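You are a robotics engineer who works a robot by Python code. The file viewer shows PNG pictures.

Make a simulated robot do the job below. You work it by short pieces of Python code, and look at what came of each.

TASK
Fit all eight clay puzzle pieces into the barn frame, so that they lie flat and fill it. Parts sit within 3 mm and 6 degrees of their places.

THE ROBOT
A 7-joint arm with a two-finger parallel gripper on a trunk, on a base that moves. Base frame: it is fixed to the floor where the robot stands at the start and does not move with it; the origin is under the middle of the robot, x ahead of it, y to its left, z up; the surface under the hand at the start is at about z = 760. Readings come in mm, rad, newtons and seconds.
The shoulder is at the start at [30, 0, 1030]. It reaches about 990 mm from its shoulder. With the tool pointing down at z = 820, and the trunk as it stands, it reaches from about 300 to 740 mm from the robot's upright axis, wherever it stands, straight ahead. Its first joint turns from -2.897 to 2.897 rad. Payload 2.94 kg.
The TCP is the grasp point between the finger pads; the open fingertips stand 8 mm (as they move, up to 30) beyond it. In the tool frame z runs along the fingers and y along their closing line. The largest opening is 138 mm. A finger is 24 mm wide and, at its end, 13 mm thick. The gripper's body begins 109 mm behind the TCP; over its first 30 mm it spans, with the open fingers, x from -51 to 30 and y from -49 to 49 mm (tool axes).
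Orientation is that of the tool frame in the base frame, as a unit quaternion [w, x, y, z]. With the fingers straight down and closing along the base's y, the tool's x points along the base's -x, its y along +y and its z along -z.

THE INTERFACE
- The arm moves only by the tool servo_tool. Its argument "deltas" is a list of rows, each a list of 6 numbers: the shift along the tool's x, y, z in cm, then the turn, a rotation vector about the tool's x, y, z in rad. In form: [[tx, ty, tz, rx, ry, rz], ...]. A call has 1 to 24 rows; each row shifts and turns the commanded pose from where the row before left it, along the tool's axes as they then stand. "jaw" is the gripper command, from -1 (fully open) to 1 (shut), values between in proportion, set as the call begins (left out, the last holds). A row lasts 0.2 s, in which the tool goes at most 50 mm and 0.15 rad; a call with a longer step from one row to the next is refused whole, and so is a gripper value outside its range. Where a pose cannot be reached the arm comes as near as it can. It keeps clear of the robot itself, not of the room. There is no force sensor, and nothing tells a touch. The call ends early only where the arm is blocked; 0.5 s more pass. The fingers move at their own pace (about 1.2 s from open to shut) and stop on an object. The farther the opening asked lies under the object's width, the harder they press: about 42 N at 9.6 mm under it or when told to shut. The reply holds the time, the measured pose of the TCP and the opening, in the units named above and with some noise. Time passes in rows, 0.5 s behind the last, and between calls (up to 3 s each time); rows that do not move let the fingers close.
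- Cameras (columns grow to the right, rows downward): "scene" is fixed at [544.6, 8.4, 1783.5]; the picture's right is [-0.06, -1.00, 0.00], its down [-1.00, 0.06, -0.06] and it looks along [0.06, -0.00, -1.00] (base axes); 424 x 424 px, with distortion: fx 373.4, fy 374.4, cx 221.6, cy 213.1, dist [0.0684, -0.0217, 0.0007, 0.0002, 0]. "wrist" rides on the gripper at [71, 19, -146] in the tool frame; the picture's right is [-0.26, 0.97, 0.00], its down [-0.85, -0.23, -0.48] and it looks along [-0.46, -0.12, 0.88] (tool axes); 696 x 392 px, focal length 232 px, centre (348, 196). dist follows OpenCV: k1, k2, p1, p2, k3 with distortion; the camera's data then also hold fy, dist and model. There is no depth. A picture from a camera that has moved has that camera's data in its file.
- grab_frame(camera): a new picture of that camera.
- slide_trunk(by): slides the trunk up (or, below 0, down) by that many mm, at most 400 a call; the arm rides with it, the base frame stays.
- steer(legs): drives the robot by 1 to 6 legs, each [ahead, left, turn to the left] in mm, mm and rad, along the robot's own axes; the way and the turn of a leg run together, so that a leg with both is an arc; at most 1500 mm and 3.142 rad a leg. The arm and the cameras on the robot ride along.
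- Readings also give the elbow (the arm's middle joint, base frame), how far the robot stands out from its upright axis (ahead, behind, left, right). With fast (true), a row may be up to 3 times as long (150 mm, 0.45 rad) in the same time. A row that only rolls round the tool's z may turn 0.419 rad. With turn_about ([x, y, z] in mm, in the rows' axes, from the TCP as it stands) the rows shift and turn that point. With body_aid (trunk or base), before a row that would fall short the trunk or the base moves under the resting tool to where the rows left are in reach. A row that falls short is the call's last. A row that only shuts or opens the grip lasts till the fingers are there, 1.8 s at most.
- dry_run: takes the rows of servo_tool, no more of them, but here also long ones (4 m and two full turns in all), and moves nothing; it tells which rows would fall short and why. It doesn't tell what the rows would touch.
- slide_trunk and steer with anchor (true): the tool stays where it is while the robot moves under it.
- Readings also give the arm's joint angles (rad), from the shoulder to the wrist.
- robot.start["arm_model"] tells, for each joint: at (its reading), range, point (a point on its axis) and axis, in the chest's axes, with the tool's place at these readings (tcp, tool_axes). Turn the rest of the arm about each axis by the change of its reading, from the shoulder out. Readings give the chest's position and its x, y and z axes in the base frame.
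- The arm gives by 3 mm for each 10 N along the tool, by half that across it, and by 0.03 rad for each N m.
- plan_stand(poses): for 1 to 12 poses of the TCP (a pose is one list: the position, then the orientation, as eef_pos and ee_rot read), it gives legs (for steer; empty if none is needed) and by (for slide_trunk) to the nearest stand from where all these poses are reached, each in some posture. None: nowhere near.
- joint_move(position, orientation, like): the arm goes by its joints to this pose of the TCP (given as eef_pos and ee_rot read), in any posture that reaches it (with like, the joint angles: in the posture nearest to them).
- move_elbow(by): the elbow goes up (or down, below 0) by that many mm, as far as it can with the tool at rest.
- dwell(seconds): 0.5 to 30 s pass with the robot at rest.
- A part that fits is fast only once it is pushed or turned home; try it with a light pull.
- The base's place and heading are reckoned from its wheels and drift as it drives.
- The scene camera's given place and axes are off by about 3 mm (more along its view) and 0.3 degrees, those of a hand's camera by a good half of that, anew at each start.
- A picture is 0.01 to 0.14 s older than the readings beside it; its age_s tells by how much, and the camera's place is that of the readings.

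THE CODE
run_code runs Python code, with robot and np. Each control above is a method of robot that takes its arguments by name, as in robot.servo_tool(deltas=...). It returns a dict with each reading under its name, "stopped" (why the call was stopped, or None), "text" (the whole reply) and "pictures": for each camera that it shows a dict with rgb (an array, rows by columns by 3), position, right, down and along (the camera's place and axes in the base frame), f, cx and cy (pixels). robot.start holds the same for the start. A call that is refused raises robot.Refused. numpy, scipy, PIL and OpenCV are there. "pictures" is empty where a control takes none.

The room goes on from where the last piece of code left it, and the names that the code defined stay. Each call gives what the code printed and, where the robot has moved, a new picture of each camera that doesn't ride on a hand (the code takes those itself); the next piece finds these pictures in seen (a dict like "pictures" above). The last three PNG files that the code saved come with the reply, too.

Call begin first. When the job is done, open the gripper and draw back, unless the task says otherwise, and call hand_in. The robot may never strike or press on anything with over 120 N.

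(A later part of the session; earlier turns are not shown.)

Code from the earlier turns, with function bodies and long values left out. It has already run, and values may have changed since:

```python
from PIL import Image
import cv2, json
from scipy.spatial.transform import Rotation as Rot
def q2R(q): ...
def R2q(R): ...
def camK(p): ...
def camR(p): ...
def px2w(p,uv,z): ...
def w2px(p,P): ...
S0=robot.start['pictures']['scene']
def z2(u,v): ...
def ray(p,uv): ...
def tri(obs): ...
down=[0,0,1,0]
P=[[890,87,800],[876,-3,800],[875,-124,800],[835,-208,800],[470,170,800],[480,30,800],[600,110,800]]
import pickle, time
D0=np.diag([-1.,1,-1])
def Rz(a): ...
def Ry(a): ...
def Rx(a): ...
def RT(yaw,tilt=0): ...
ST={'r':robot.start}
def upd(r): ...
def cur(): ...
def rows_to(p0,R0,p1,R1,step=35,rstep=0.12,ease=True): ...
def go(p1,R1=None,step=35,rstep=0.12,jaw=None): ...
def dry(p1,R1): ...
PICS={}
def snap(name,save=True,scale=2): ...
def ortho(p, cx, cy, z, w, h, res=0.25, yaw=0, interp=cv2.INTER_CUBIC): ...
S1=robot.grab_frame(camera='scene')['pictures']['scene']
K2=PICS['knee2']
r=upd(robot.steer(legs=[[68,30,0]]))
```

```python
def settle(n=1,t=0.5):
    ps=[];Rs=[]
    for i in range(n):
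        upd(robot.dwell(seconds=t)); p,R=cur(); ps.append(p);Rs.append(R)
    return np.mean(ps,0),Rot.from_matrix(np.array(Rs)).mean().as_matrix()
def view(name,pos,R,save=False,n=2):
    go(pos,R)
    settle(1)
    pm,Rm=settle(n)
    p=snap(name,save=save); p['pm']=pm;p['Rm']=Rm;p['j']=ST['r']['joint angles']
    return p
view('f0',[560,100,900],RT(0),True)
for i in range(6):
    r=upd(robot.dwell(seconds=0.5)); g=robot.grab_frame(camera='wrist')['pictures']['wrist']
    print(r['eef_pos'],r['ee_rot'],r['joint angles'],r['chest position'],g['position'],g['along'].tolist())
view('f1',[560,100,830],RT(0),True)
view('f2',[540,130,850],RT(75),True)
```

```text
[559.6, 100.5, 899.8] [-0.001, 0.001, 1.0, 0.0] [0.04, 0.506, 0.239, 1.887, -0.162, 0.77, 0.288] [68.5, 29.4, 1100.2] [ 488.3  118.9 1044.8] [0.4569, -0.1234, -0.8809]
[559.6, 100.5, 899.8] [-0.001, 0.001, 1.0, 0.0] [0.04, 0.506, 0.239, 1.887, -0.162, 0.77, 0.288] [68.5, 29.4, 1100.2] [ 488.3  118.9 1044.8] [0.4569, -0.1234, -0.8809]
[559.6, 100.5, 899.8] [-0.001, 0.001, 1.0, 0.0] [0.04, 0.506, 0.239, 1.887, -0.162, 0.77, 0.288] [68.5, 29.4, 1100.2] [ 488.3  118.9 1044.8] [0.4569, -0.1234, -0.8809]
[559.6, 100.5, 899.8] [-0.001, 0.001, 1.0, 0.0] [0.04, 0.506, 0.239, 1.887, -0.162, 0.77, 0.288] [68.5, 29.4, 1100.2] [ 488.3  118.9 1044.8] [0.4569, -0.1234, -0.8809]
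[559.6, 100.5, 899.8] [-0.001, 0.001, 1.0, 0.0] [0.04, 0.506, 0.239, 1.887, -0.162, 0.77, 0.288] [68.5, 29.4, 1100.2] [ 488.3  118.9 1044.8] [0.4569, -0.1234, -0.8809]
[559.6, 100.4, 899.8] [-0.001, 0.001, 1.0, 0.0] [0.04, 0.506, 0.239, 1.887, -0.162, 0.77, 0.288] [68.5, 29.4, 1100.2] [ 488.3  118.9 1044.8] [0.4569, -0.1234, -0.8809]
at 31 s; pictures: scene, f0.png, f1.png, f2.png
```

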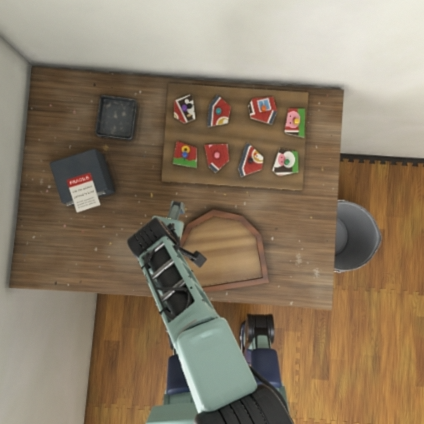

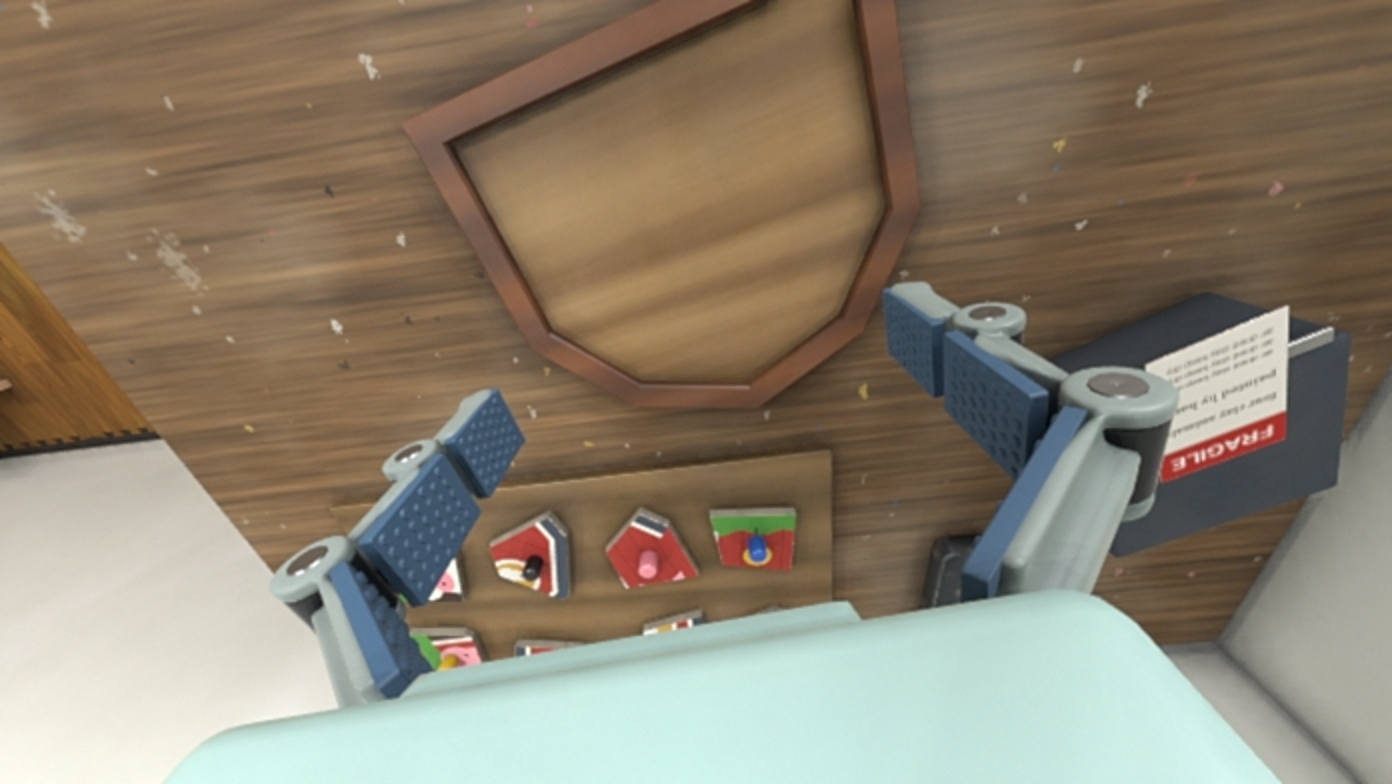

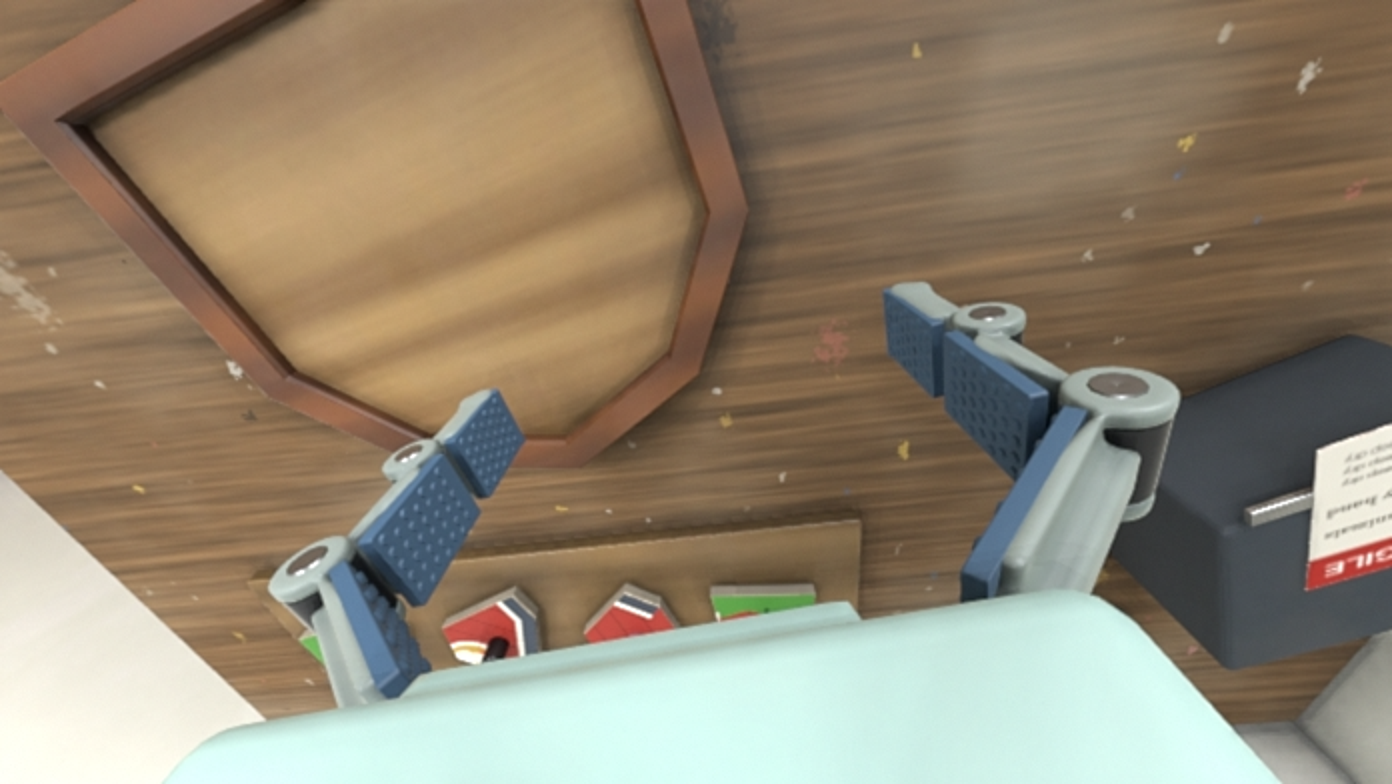

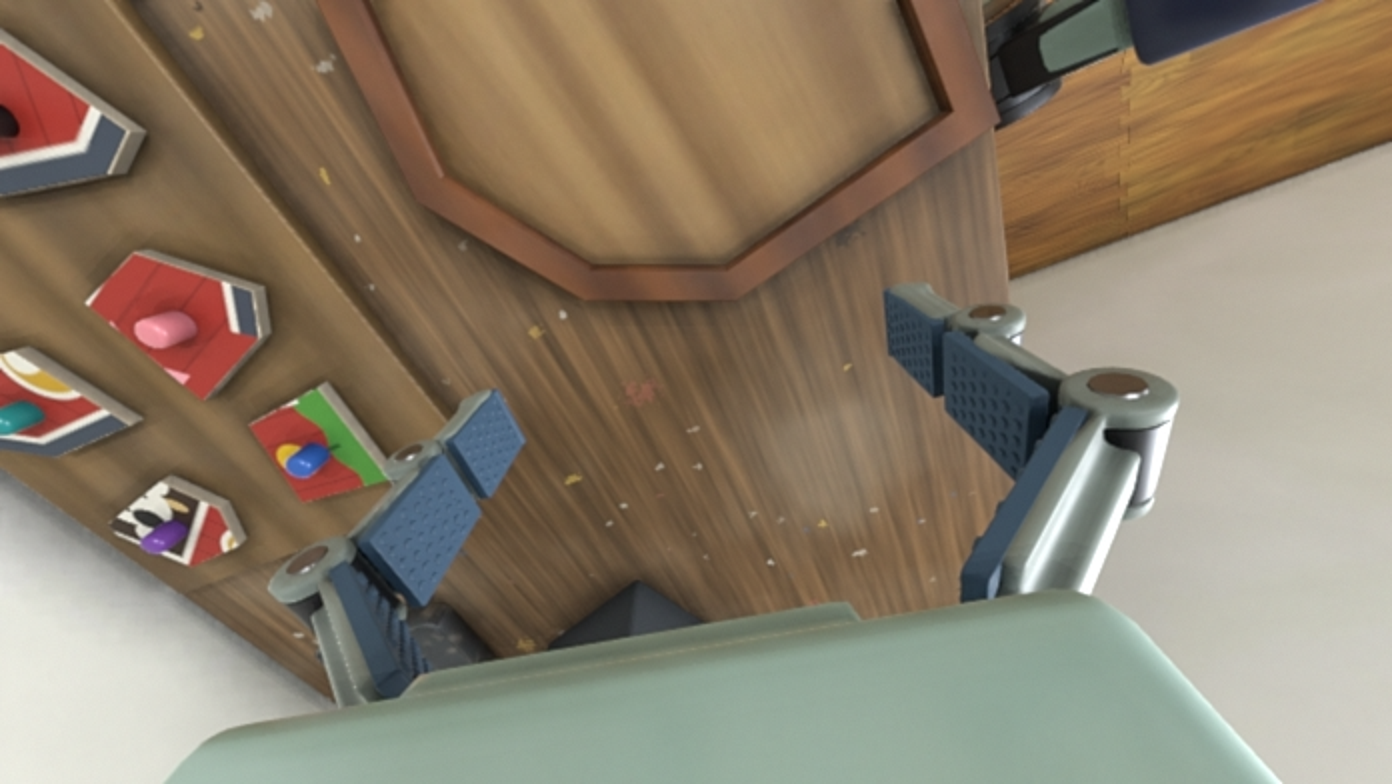

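```python
print(go([540,130,920],RT(40)))
print(go([480,330,1000],RT(30)))
def scene():
    return robot.grab_frame(camera='scene')['pictures']['scene']
A=scene(); upd(robot.dwell(seconds=10)); B=scene()
o=[ortho(x,640,0,775,700,620,1.0) for x in (S0,A,B)]
Image.fromarray(np.hstack(o)).save('s.png')
print(np.abs(A['rgb'].astype(int)-B['rgb']).max(2)[190:300,130:290].max())
```

```text
(array([-1.5,  0.1, -0.9]), array([-0. , -0.3, -0.1]))
(array([-0.5, -2.8,  0.5]), array([-0.2,  0.2, -0.1]))
5
at 44 s; pictures: scene
```

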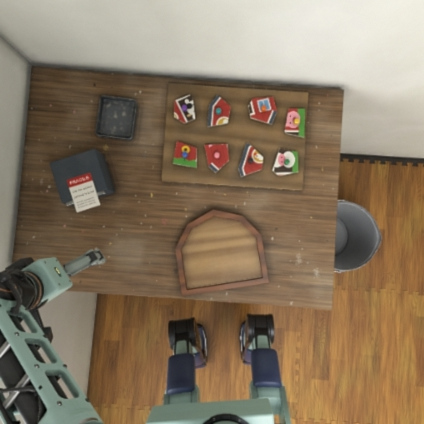

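```python
go([520,100,930],RT(10))
view('f3',[520,10,880],RT(10),True)
view('f4',[510,10,825],RT(10))
view('f5',[500,50,860],RT(80),True)
view('f6',[460,20,860],RT(150))
view('f7',[520,-10,940],RT(60))
view('f8',[530,-30,860],RT(-60))
view('f9',[480,-30,860],RT(-130),True)
print(ST['r']['text'])
```

```text
time_s: 73.4
eef_pos: [479.9, -30.7, 859.9]
ee_rot: [0.0, 0.905, 0.425, 0.001]
opening: 138.1
joint angles: [-0.023, 0.424, -0.202, 2.19, 0.166, 0.538, 1.96]
elbow: [274.9, 26.8, 1415.3]
trunk travel left (down, up): [-321.0, 133.0]
robot x, y, heading: [69.7, 27.9, 0.004]
stands out: [495.0, 283.0, 283.0, 283.0]
chest position: [68.5, 28.7, 1100.8]
chest axes: [[1.0, 0.0003, 0.0], [-0.0003, 1.0, 0.0], [0.0, 0.0, 1.0]]
at 73 s; pictures: scene, f3.png, f5.png, f9.png
```

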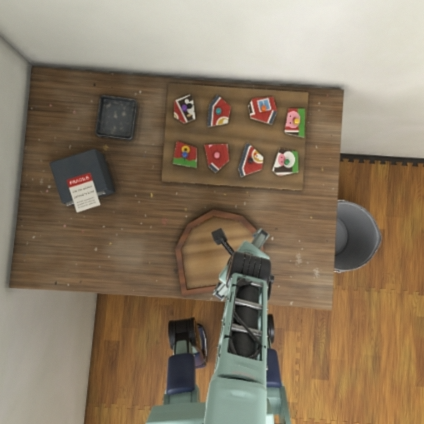

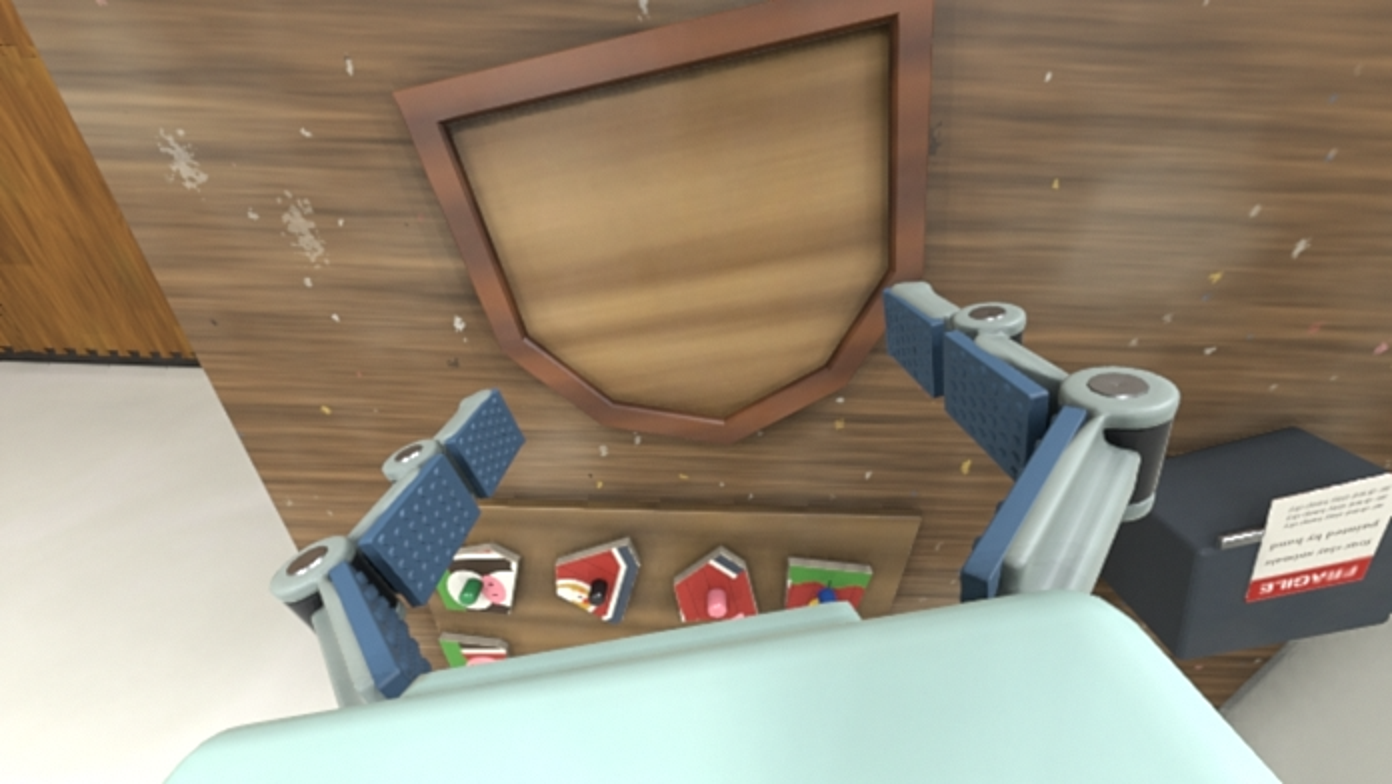

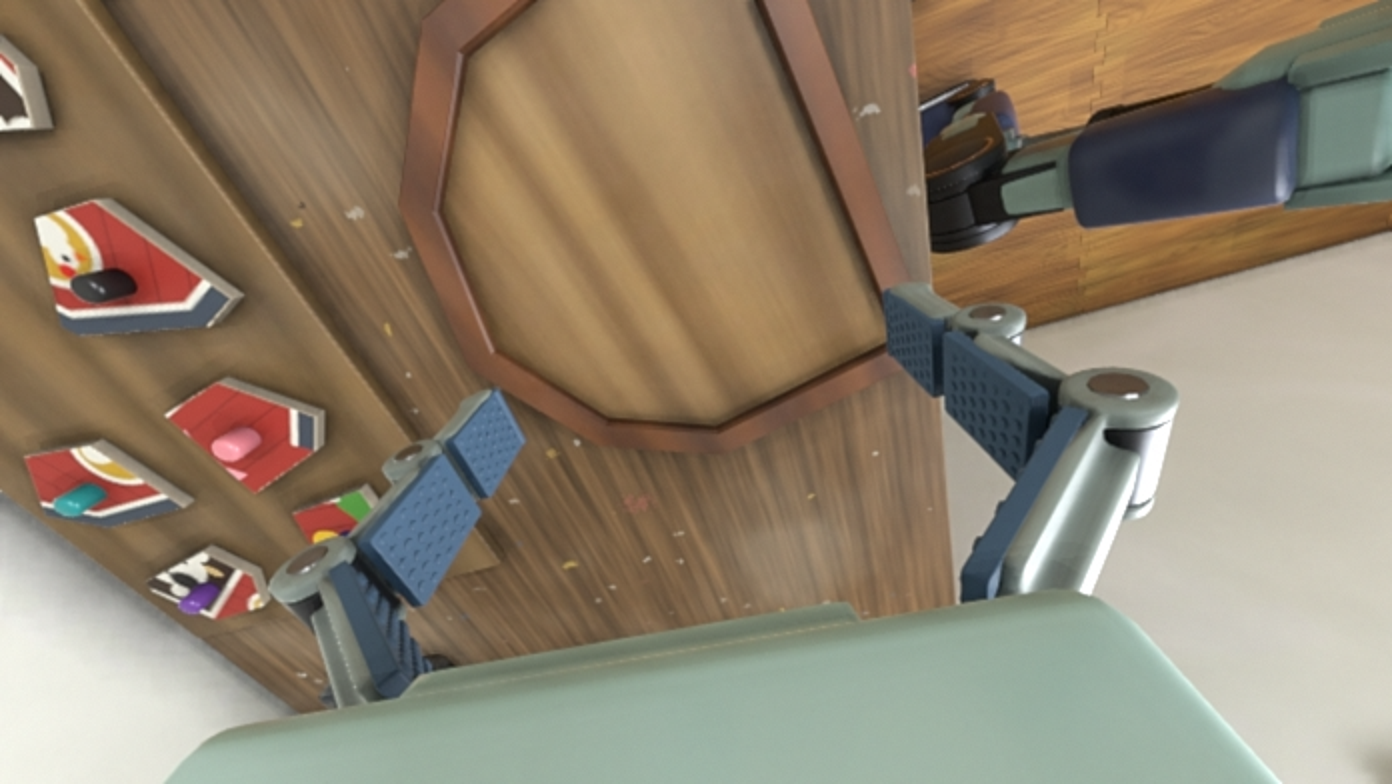

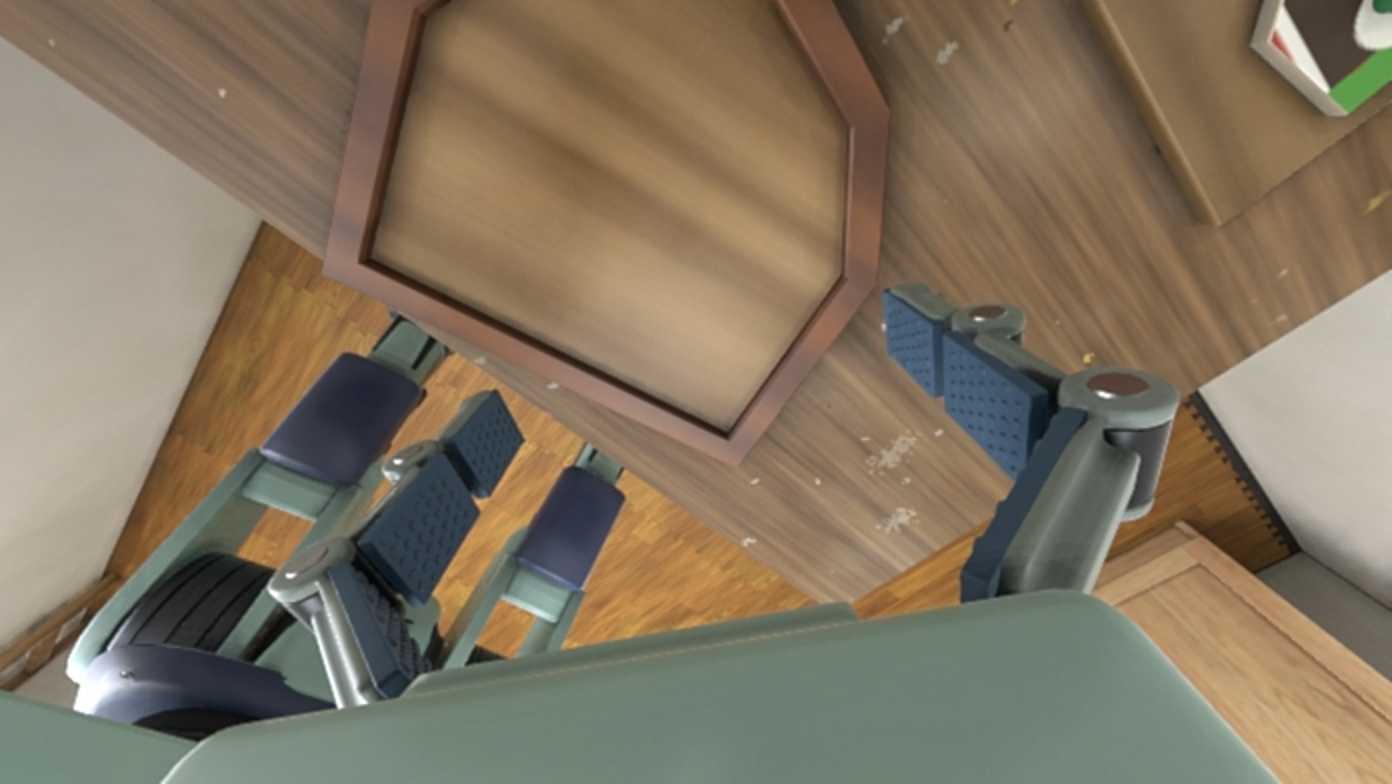

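```python
def RG(az,tilt,roll): return Rz(az)@Ry(-tilt)@Rz(roll)@D0
go([560,-30,900],RT(-60))
view('p0',[760,-150,860],RT(-10),True)
view('p1',[770,-40,860],RT(0))
view('p2',[775,70,860],RT(10),True)
view('p3',[765,90,860],RT(80))
view('p4',[755,-20,860],RT(80))
view('p5',[735,-130,860],RT(80),True)
print(ST['r']['text'])
```

```text
time_s: 94.5
eef_pos: [734.4, -127.7, 860.3]
ee_rot: [0.0, -0.642, 0.767, 0.001]
opening: 138.1
joint angles: [0.478, 1.089, 0.524, 0.991, -0.501, 1.176, -1.4]
elbow: [403.1, -106.0, 1239.1]
trunk travel left (down, up): [-321.0, 133.0]
robot x, y, heading: [69.7, 27.9, 0.004]
stands out: [759.0, 283.0, 283.0, 283.0]
chest position: [67.7, 27.8, 1101.0]
chest axes: [[1.0, 0.0003, 0.0], [-0.0003, 1.0, 0.0], [0.0, 0.0, 1.0]]
at 94 s; pictures: scene, p0.png, p2.png, p5.png
```

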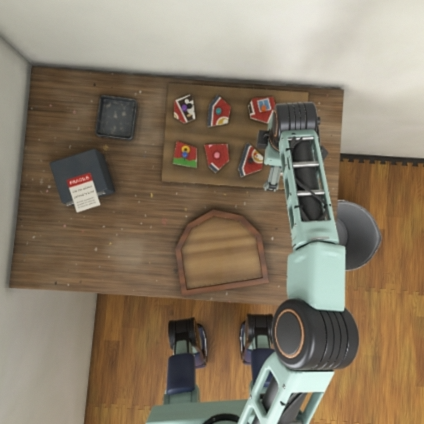

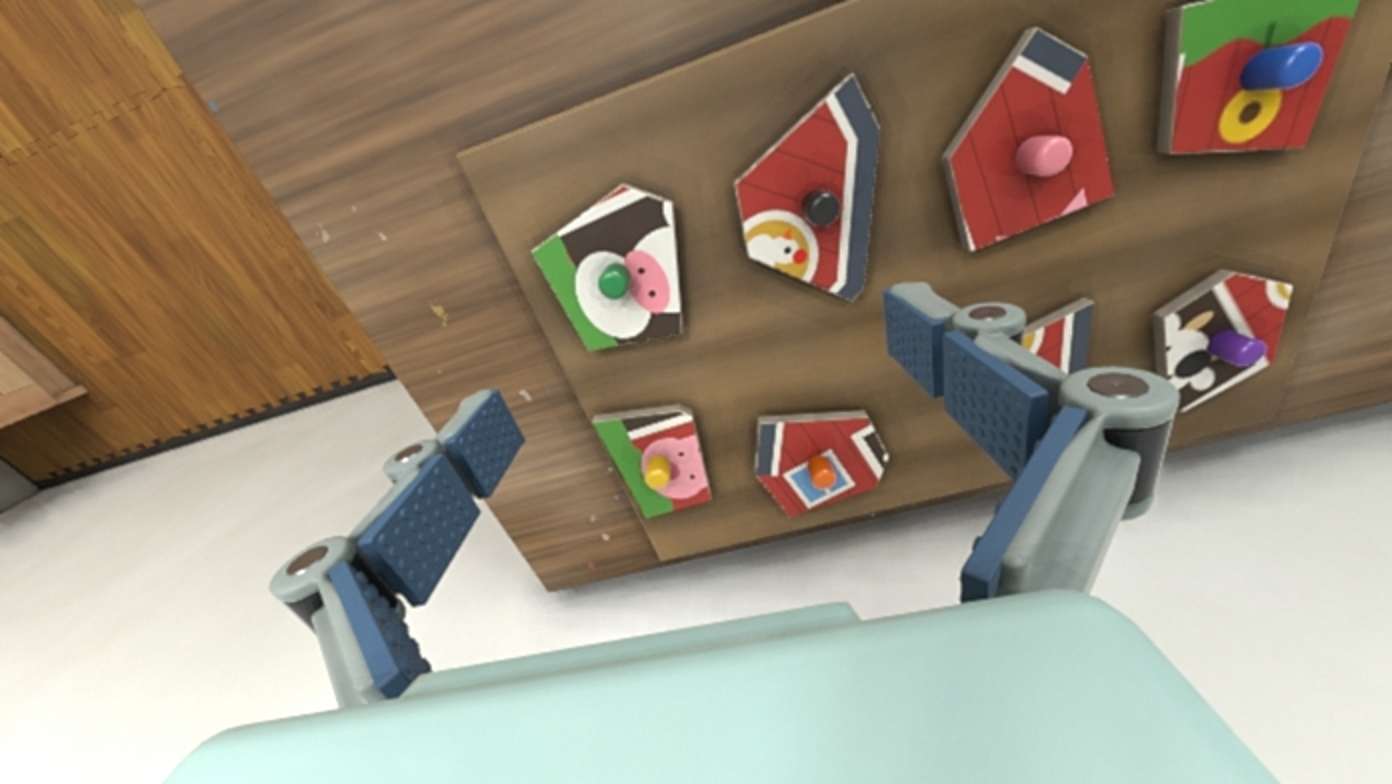

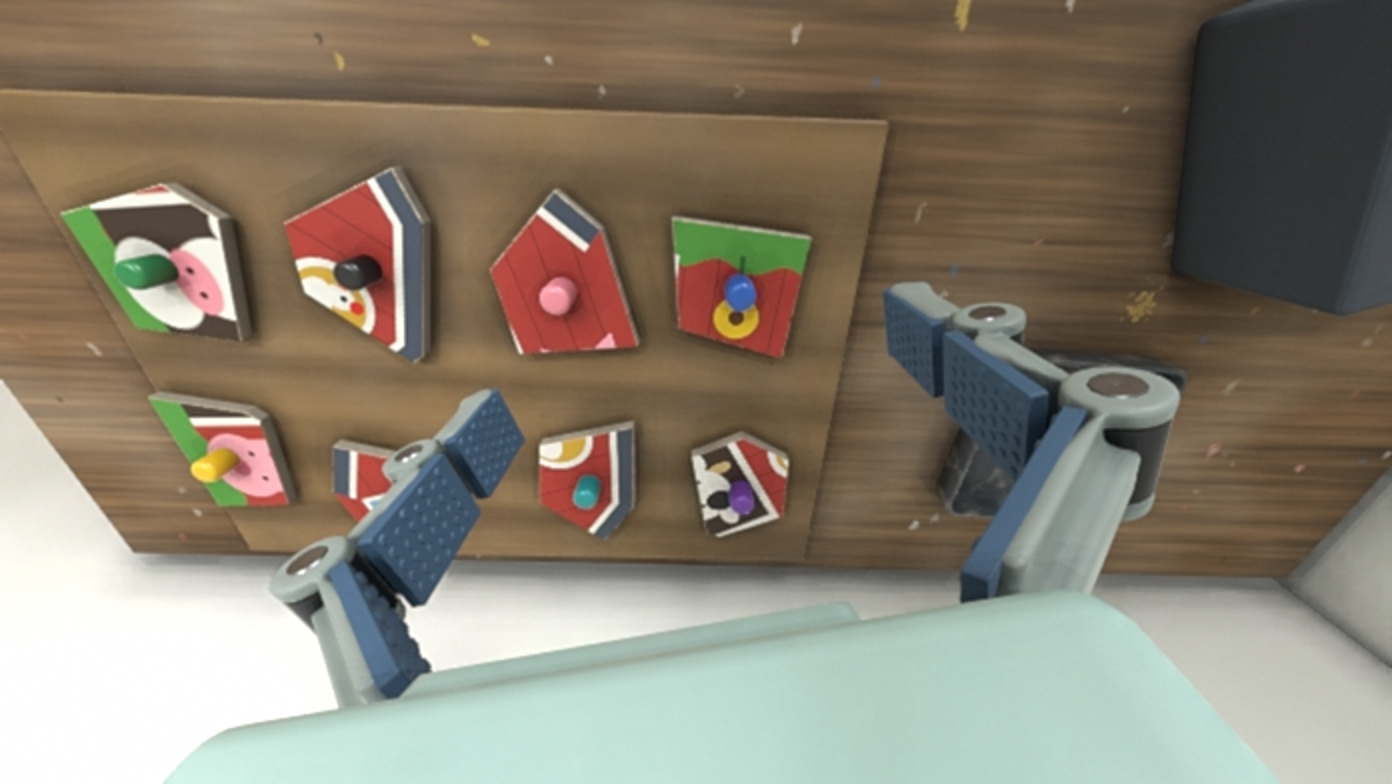

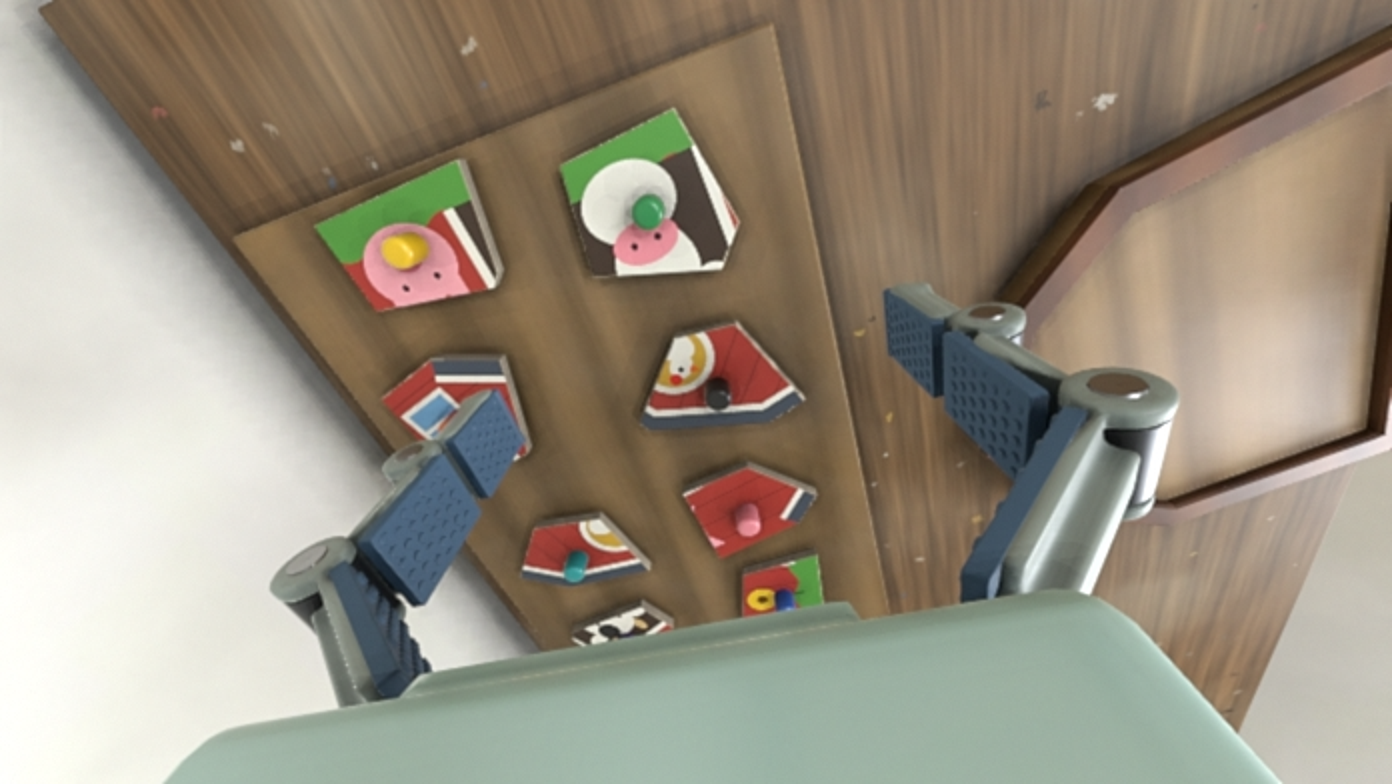

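```python
go([735,-130,880],RG(-12,0,150))
print(dry([825,-185,850],RG(-16,20,150)))
view('q0',[820,-185,850],RG(-16,20,150),True)
view('q1',[850,-100,850],RG(-10,22,150))
view('q2',[855,0,850],RG(-2,22,150),True)
view('q3',[860,90,850],RG(4,23,150))
view('q4',[770,70,850],RG(3,10,150))
view('q5',[740,-110,850],RG(-12,10,150),True)
print(ST['r']['text'])
pickle.dump(PICS,open('pics.pkl','wb'))
```

```text
every row is in reach
time_s: 113.6
eef_pos: [741.0, -110.0, 853.0]
ee_rot: [-0.014, 0.93, -0.358, 0.085]
opening: 138.1
joint angles: [0.592, 1.018, 0.675, 1.285, -0.737, 0.899, -2.196]
elbow: [376.4, -132.8, 1272.2]
trunk travel left (down, up): [-321.0, 133.0]
robot x, y, heading: [69.7, 27.9, 0.004]
stands out: [736.0, 283.0, 283.0, 283.0]
chest position: [68.9, 29.0, 1100.8]
chest axes: [[1.0, 0.0003, 0.0], [-0.0003, 1.0, 0.0], [0.0, 0.0, 1.0]]
at 114 s; pictures: scene, q0.png, q2.png, q5.png
```

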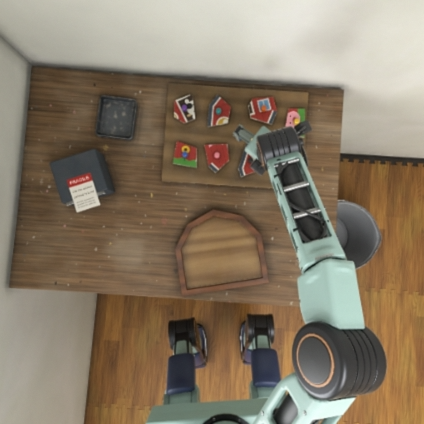

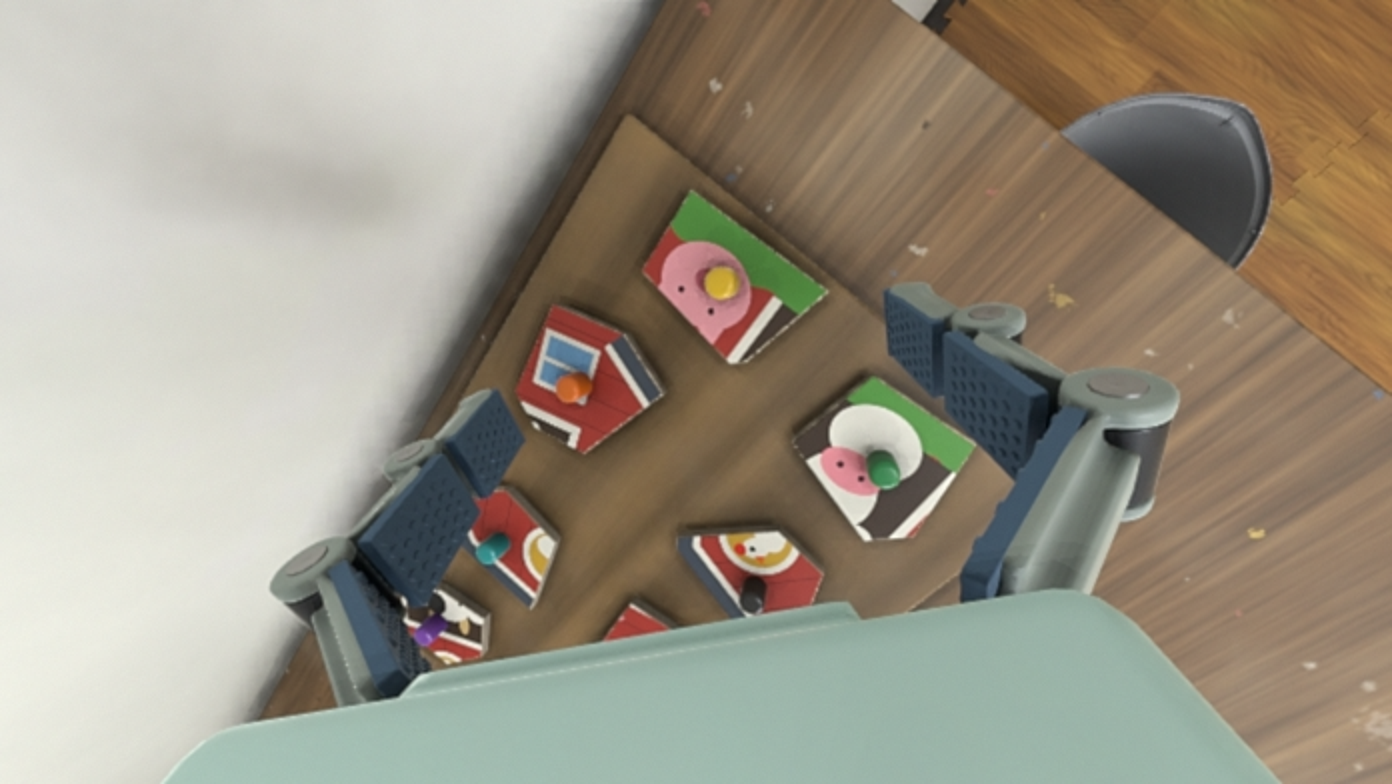

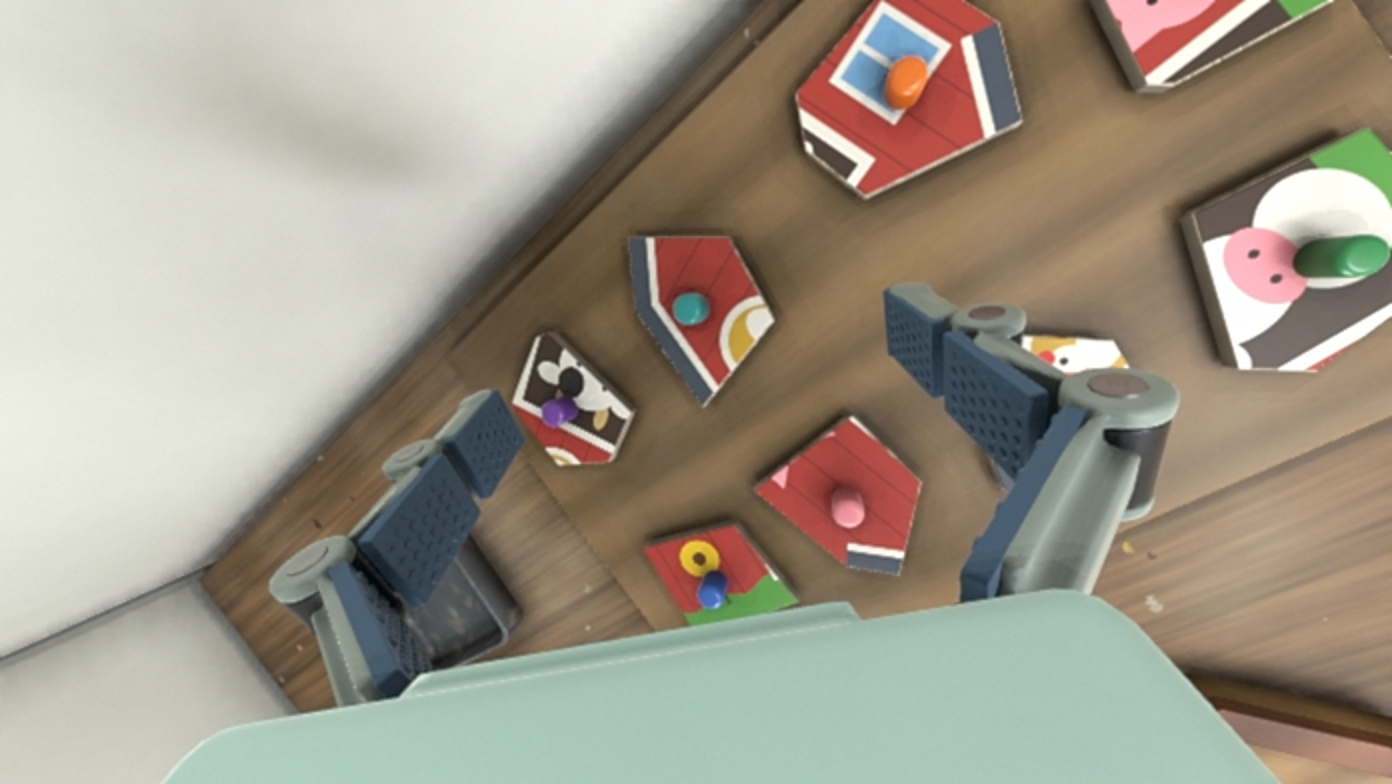

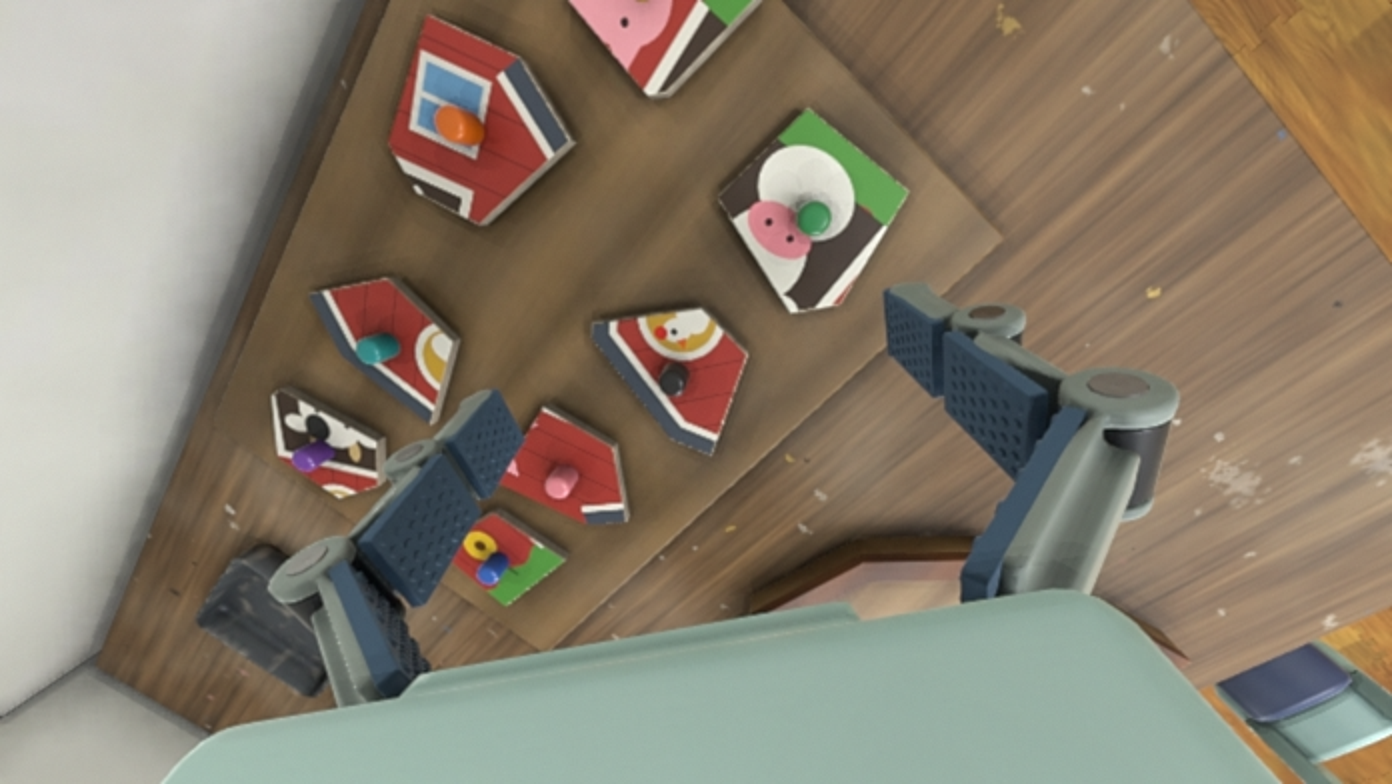

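```python
from scipy.optimize import least_squares
from scipy import ndimage as ndi
from scipy.sparse import lil_matrix
# gripper mask (open)
GM=np.ones((392,696),np.uint8)
for poly in ([(150,784),(200,730),(330,700),(300,620),(262,585),(290,540),(350,525),(378,460),(430,430),(460,392),(500,380),(533,440),(490,505),(425,610),(440,665),(850,592),(865,610),(955,595),(955,560),(1005,480),(935,405),(878,350),(878,282),(930,275),(960,300),(1030,295),(1035,345),(1080,362),(1185,370),(1185,440),(1160,520),(1125,530),(1100,585),(1150,620),(1295,784)],):
    cv2.fillPoly(GM,[(np.array(poly)/2).astype(np.int32)],0)
GM=cv2.erode(GM,np.ones((3,3)))
def orthonormal(R):
    u,s,vt=np.linalg.svd(R);return u@vt
def projp(p,P):
    c=(np.asarray(P,float)-p['position'])@camR(p)
    return np.stack([p['cx']+p['f']*c[...,0]/c[...,2],p['cy']+p['f']*c[...,1]/c[...,2]],-1)
def backp(p,uv,z):
    uv=np.asarray(uv,float)
    v=np.stack([(uv[...,0]-p['cx'])/p['f'],(uv[...,1]-p['cy'])/p['f'],np.ones(uv.shape[:-1])],-1)@camR(p).T
    return p['position']+v*((z-p['position'][2])/v[...,2])[...,None]
def gray(p):
    if 'g' not in p: p['g']=cv2.cvtColor(p['rgb'],cv2.COLOR_RGB2GRAY).astype(np.float32)
    return p['g']
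def patch(p,X,half,res,img=None):
    a=np.arange(-half,half+1)*res
    xx,yy=np.meshgrid(a,a)
    m=projp(p,np.stack([X[0]+xx,X[1]+yy,X[2]+0*xx],-1)).astype(np.float32)
    ok=cv2.remap(p.get('mask',GM),m[...,0],m[...,1],cv2.INTER_NEAREST).min()>0
    return cv2.remap(gray(p) if img is None else img,m[...,0],m[...,1],cv2.INTER_CUBIC),ok
def match(tp,p,X,half=12,res=0.5,srch=8):
    im,ok=patch(p,X,half+srch,res)
    if not ok: return None
    c=cv2.matchTemplate(im,tp,cv2.TM_CCOEFF_NORMED)
    j,i=np.unravel_index(c.argmax(),c.shape)
    if min(i,j)==0 or max(i,j)==2*srch: return None
    w=c[j-1:j+2,i-1:i+2].astype(float)
    g=np.array([w[1,2]-w[1,0],w[2,1]-w[0,1]])/2
    H=np.array([[w[1,2]+w[1,0]-2*w[1,1],(w[2,2]+w[0,0]-w[0,2]-w[2,0])/4],[0,w[2,1]+w[0,1]-2*w[1,1]]]);H[1,0]=H[0,1]
    ev=np.linalg.eigvalsh(-H)
    if ev[0]<0.012: return None
    d=-np.linalg.solve(H,g)
    if np.abs(d).max()>1: return None
    return np.array([X[0]+(i-srch+d[0])*res,X[1]+(j-srch+d[1])*res,X[2]]),c.max()
V=['f%d'%i for i in range(0,10)]+['p%d'%i for i in range(6)]+['q%d'%i for i in range(6)]
def mosaic(names,cx,cy,z,w,h,res,yaw=0,cols=3):
    o=[ortho(PICS[n] if isinstance(n,str) else n,cx,cy,z,w,h,res,yaw) for n in names]
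    while len(o)%cols: o.append(0*o[0])
    return np.vstack([np.hstack(o[i:i+cols]) for i in range(0,len(o),cols)])
Image.fromarray(mosaic(['p1','p4','q1','q4'],810,-55,777,420,280,0.6,cols=2)).save('m1.png')
# plane sweep for heights
def sweep(X,names,zs,half=16):
    out=[]
    for z in zs:
        ps=[patch(PICS[n],[X[0],X[1],z],half,0.5) for n in names]
        ps=[(a-a.mean())/a.std() for a,ok in ps if ok]
        out.append(np.mean(np.mean(ps,0)**2))
    return zs[int(np.argmax(out))],max(out),len(ps)
zs=np.arange(750,795,0.5)
PQ=[v for v in V if v[0]!='f']
for X in [(782,90),(742,-100),(898,-125),(850,-3)]: print(X,sweep(X,PQ,zs))
Xs=backp(PICS['f3'],np.array([(459,324),(300,225),(180,160),(966,467),(443,122),(897,15)])/2,762)
for X in Xs: print(X,sweep(X,V[3:],zs))
```

```text
(782, 90) (np.float64(781.0), np.float32(0.5615224), 8)
(742, -100) (np.float64(780.0), np.float32(0.5170774), 9)
(898, -125) (np.float64(780.0), np.float32(0.46125948), 7)
(850, -3) (np.float64(770.5), np.float32(0.6265924), 11)
[ 528.4 -131.   762. ] (np.float64(760.0), np.float32(0.5800609), 5)
[ 464.7 -198.4  762. ] (np.float64(766.0), np.float32(0.5923081), 5)
[ 428.3 -244.1  762. ] (np.float64(765.5), np.float32(0.63713634), 2)
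[667.  192.2 762. ] (np.float64(778.5), np.float32(0.44363034), 4)
[ 425.1 -103.2  762. ] (np.float64(787.0), np.float32(0.6460898), 4)
[404.5 116.1 762. ] (np.float64(779.5), np.float32(0.75706667), 2)
at 114 s; pictures: m1.png
```

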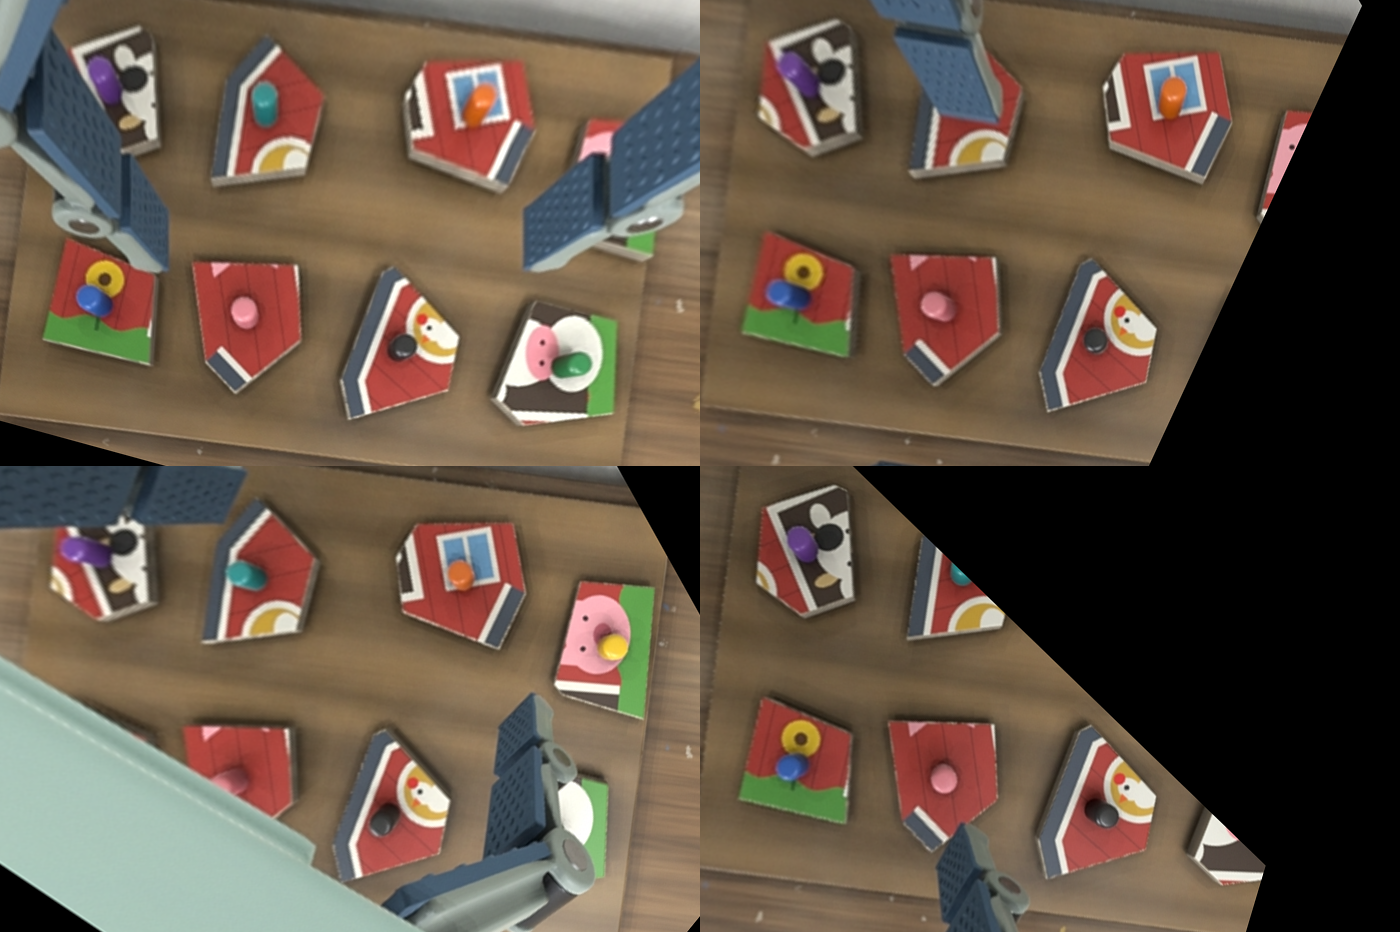

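```python
from matplotlib.path import Path
```

```text
Traceback (most recent call last):
  File "code17", line 2, in <module>
    from matplotlib.path import Path
ModuleNotFoundError: No module named 'matplotlib'
at 114 s; pictures: none, as the robot has not moved
```

```python
def inpoly(poly,X,m=0): return cv2.pointPolygonTest(np.array(poly,np.float32),(float(X[0]),float(X[1])),True)>m
TABLE=[(444,578),(330,-272),(926,-352),(1040,502)]
BOARD=px2w(S0,[z2(249,485),z2(811,521),z2(834,130),z2(274,92)],766)[:,:2]
KN0={'purple':(890.7,86.8),'teal':(875.8,-3.1),'orange':(875.4,-124),'yellow':(835.4,-208.5),'blue':(764.2,93),'pink':(757.6,8.3),'black':(739.3,-79.8),'green':(729.1,-175.9)}
for n in V:
    p=PICS[n]
    if 'pos0' not in p:
        p['pos0']=np.array(p['position']);p['R0']=orthonormal(camR(p))
def setpose(p,pos,R):
    p['position']=pos;p['right'],p['down'],p['along']=R[:,0],R[:,1],R[:,2]
def seeds(n,ztab,ztop):
    p=PICS[n];g=gray(p)
    c=cv2.goodFeaturesToTrack(g,500,0.003,6,mask=cv2.erode(GM,np.ones((15,15))),blockSize=5).reshape(-1,2)
    out=[]
    for uv in c:
        X=backp(p,uv,ztab)
        if not inpoly(TABLE,X,15) or np.linalg.norm(X-p['position'])>420: continue
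        if inpoly(BOARD,X,-12):
            X=backp(p,uv,ztop)
            d=min(np.hypot(X[0]-k[0],X[1]-k[1]) for k in KN0.values())
            if 14<d<45: out.append(X)
        elif X[1]>270 and X[0]>590: continue
        elif abs(X[1]-10)<150 and X[0]<650: continue
        elif n=='f0' and abs(X[1]-100)<150 and X[0]<670: continue
        else: out.append(X)
    return out
def tracks(V,ztab,ztop,srch,thr=0.8):
    T=[];done=[]
    for n in V:
        for X in seeds(n,ztab,ztop):
            if done and np.min(np.linalg.norm(np.array(done)-X,axis=1))<5: continue
            tp,ok=patch(PICS[n],X,10,0.5)
            if not ok or tp.std()<4: continue
            ob=[]
            for m in V:
                if np.linalg.norm(X-PICS[m]['position'])>420: continue
                r_=match(tp,PICS[m],X,10,0.5,srch)
                if r_ and r_[1]>thr: ob.append((m,projp(PICS[m],r_[0])))
            if len(ob)>=3: T.append((X,ob));done.append(X)
    return T
T=tracks(V,762,778,14,0.85);print(len(T),sum(len(t[1]) for t in T))
def corr(pos0,R0,he):
    return pos0+R0@he[:3],R0@Rot.from_rotvec(he[3:6]*1e-3).as_matrix()
def BA(V,T,sp=0.3,sr=1.0,freef=True):
    vi={n:i for i,n in enumerate(V)}
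    oi=np.array([vi[m] for t in T for m,_ in t[1]]);oj=np.array([j for j,t in enumerate(T) for _ in t[1]]);uv=np.array([u for t in T for _,u in t[1]])
    nv=len(V);P0=np.array([PICS[n]['pos0'] for n in V]);R0=np.array([PICS[n]['R0'] for n in V])
    def poses(x):
        he=x[:7];dv=x[7:7+6*nv].reshape(nv,6)
        pos=P0+R0@he[:3]+dv[:,:3]
        R=Rot.from_rotvec(dv[:,3:]*1e-3).as_matrix()@R0@Rot.from_rotvec(he[3:6]*1e-3).as_matrix()
        return pos,R,dv
    def res(x):
        pos,R,dv=poses(x);X=x[7+6*nv:].reshape(-1,3)
        c=np.einsum('ni,nij->nj',X[oj]-pos[oi],R[oi])
        e=((232.2+x[6])*c[:,:2]/c[:,2:]+[348,196]-uv)/0.2
        n=np.linalg.norm(e,axis=1,keepdims=True)+1e-9
        e=e*np.sqrt(4*np.log1p(n*n/4))/n
        return np.r_[e.ravel(),(dv/([sp]*3+[sr]*3)).ravel(),x[6]/(3 if freef else 0.01)]
    x0=np.r_[np.zeros(7+6*nv),np.array([t[0] for t in T]).ravel()]
    S=lil_matrix((2*len(oi)+6*nv+1,len(x0)),dtype=int)
    for k in range(len(oi)):
        S[2*k:2*k+2,:7]=1;S[2*k:2*k+2,7+6*oi[k]:13+6*oi[k]]=1;S[2*k:2*k+2,7+6*nv+3*oj[k]:10+6*nv+3*oj[k]]=1
    for k in range(6*nv):S[2*len(oi)+k,7+k]=1
    S[-1,6]=1
    s=least_squares(res,x0,jac_sparsity=S,x_scale='jac',max_nfev=100,tr_options={'atol':1e-9,'btol':1e-9})
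    x=s.x;pos,R,dv=poses(x);X=x[7+6*nv:].reshape(-1,3)
    c=np.einsum('ni,nij->nj',X[oj]-pos[oi],R[oi]);e=np.linalg.norm((232.2+x[6])*c[:,:2]/c[:,2:]+[348,196]-uv,axis=1)
    print('he',np.round(x[:7],2).tolist(),'med err',np.median(e),np.mean(e<0.5),s.nfev)
    for i,n in enumerate(V):
        setpose(PICS[n],pos[i],R[i]);PICS[n]['f']=232.2+x[6]
        print(n,(oi==i).sum(),dv[i],round(float(np.median(e[oi==i])),2) if (oi==i).any() else '')
    return x[:7],X
t0=time.time();HE,XB=BA(V,T);print(time.time()-t0)
top=np.array([t[0][2]>770 for t in T]);print(np.percentile(XB[top,2],[10,50,90]),np.percentile(XB[~top,2],[10,50,90]))
```

```text
394 2129
he [3.08, -0.11, 0.12, -2.91, -1.75, 1.88, 0.95] med err 0.08941674846071794 0.9239079379990606 81
f0 59 [ 0.5  0.2  0.5 -0.2 -0.5  0.9] 0.1
f1 61 [-0.7 -0.3 -0.3 -1.9 -0.2  1.6] 0.08
f2 62 [-0.4 -0.3 -0.1 -0.5  0.8 -0.5] 0.07
f3 84 [ 0.6 -0.  -0.9 -0.4 -0.3  1.5] 0.06
f4 66 [-0.3 -0.4  0.1 -0.7 -0.3 -1.1] 0.04
f5 70 [-0.   0.2  0.4  0.4 -0.4 -0.5] 0.1
f6 31 [-0.  -0.   0.4  1.  -0.7 -0.4] 0.05
f7 38 [ 0.2  0.2  0.5  1.4 -0.9  1. ] 0.08
f8 72 [-0.1  0.4 -0.3  1.  -0.2  1. ] 0.09
f9 34 [ 0.4 -0.3  0.7 -1.1  0.2  0.6] 0.07
p0 163 [-0.2  0.2 -0.8  0.2  0.1  0.6] 0.11
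p1 170 [ 0.1 -0.5 -0.4 -0.3 -0.6  0.4] 0.1
p2 136 [0.1 0.5 0.9 1.1 0.5 0.1] 0.1
p3 101 [ 1.2 -0.5 -0.2  0.4 -1.2 -0.1] 0.14
p4 164 [-0.6 -0.1  0.1 -0.1  1.1 -1. ] 0.09
p5 117 [-0.5  0.1  0.8  1.4  0.7 -0.5] 0.09
q0 93 [-0.4  0.4 -0.4 -0.3 -0.2 -1.1] 0.07
q1 109 [-0.2  0.   0.2 -1.3 -0.  -2. ] 0.07
q2 108 [ 0.6  0.7 -0.5  0.4 -2.4  0.3] 0.12
q3 103 [ 0.4  0.1  0.2  1.1 -1.3 -0.4] 0.1
q4 138 [-0.9  0.3 -0.7 -0.2  1.7 -0.9] 0.11
q5 150 [ 0.3 -0.7 -0.4 -1.8 -0.4 -0. ] 0.08
12.850058317184448
[778.5 780.7 781. ] [761.2 761.6 762.8]
at 114 s; pictures: none, as the robot has not moved
```

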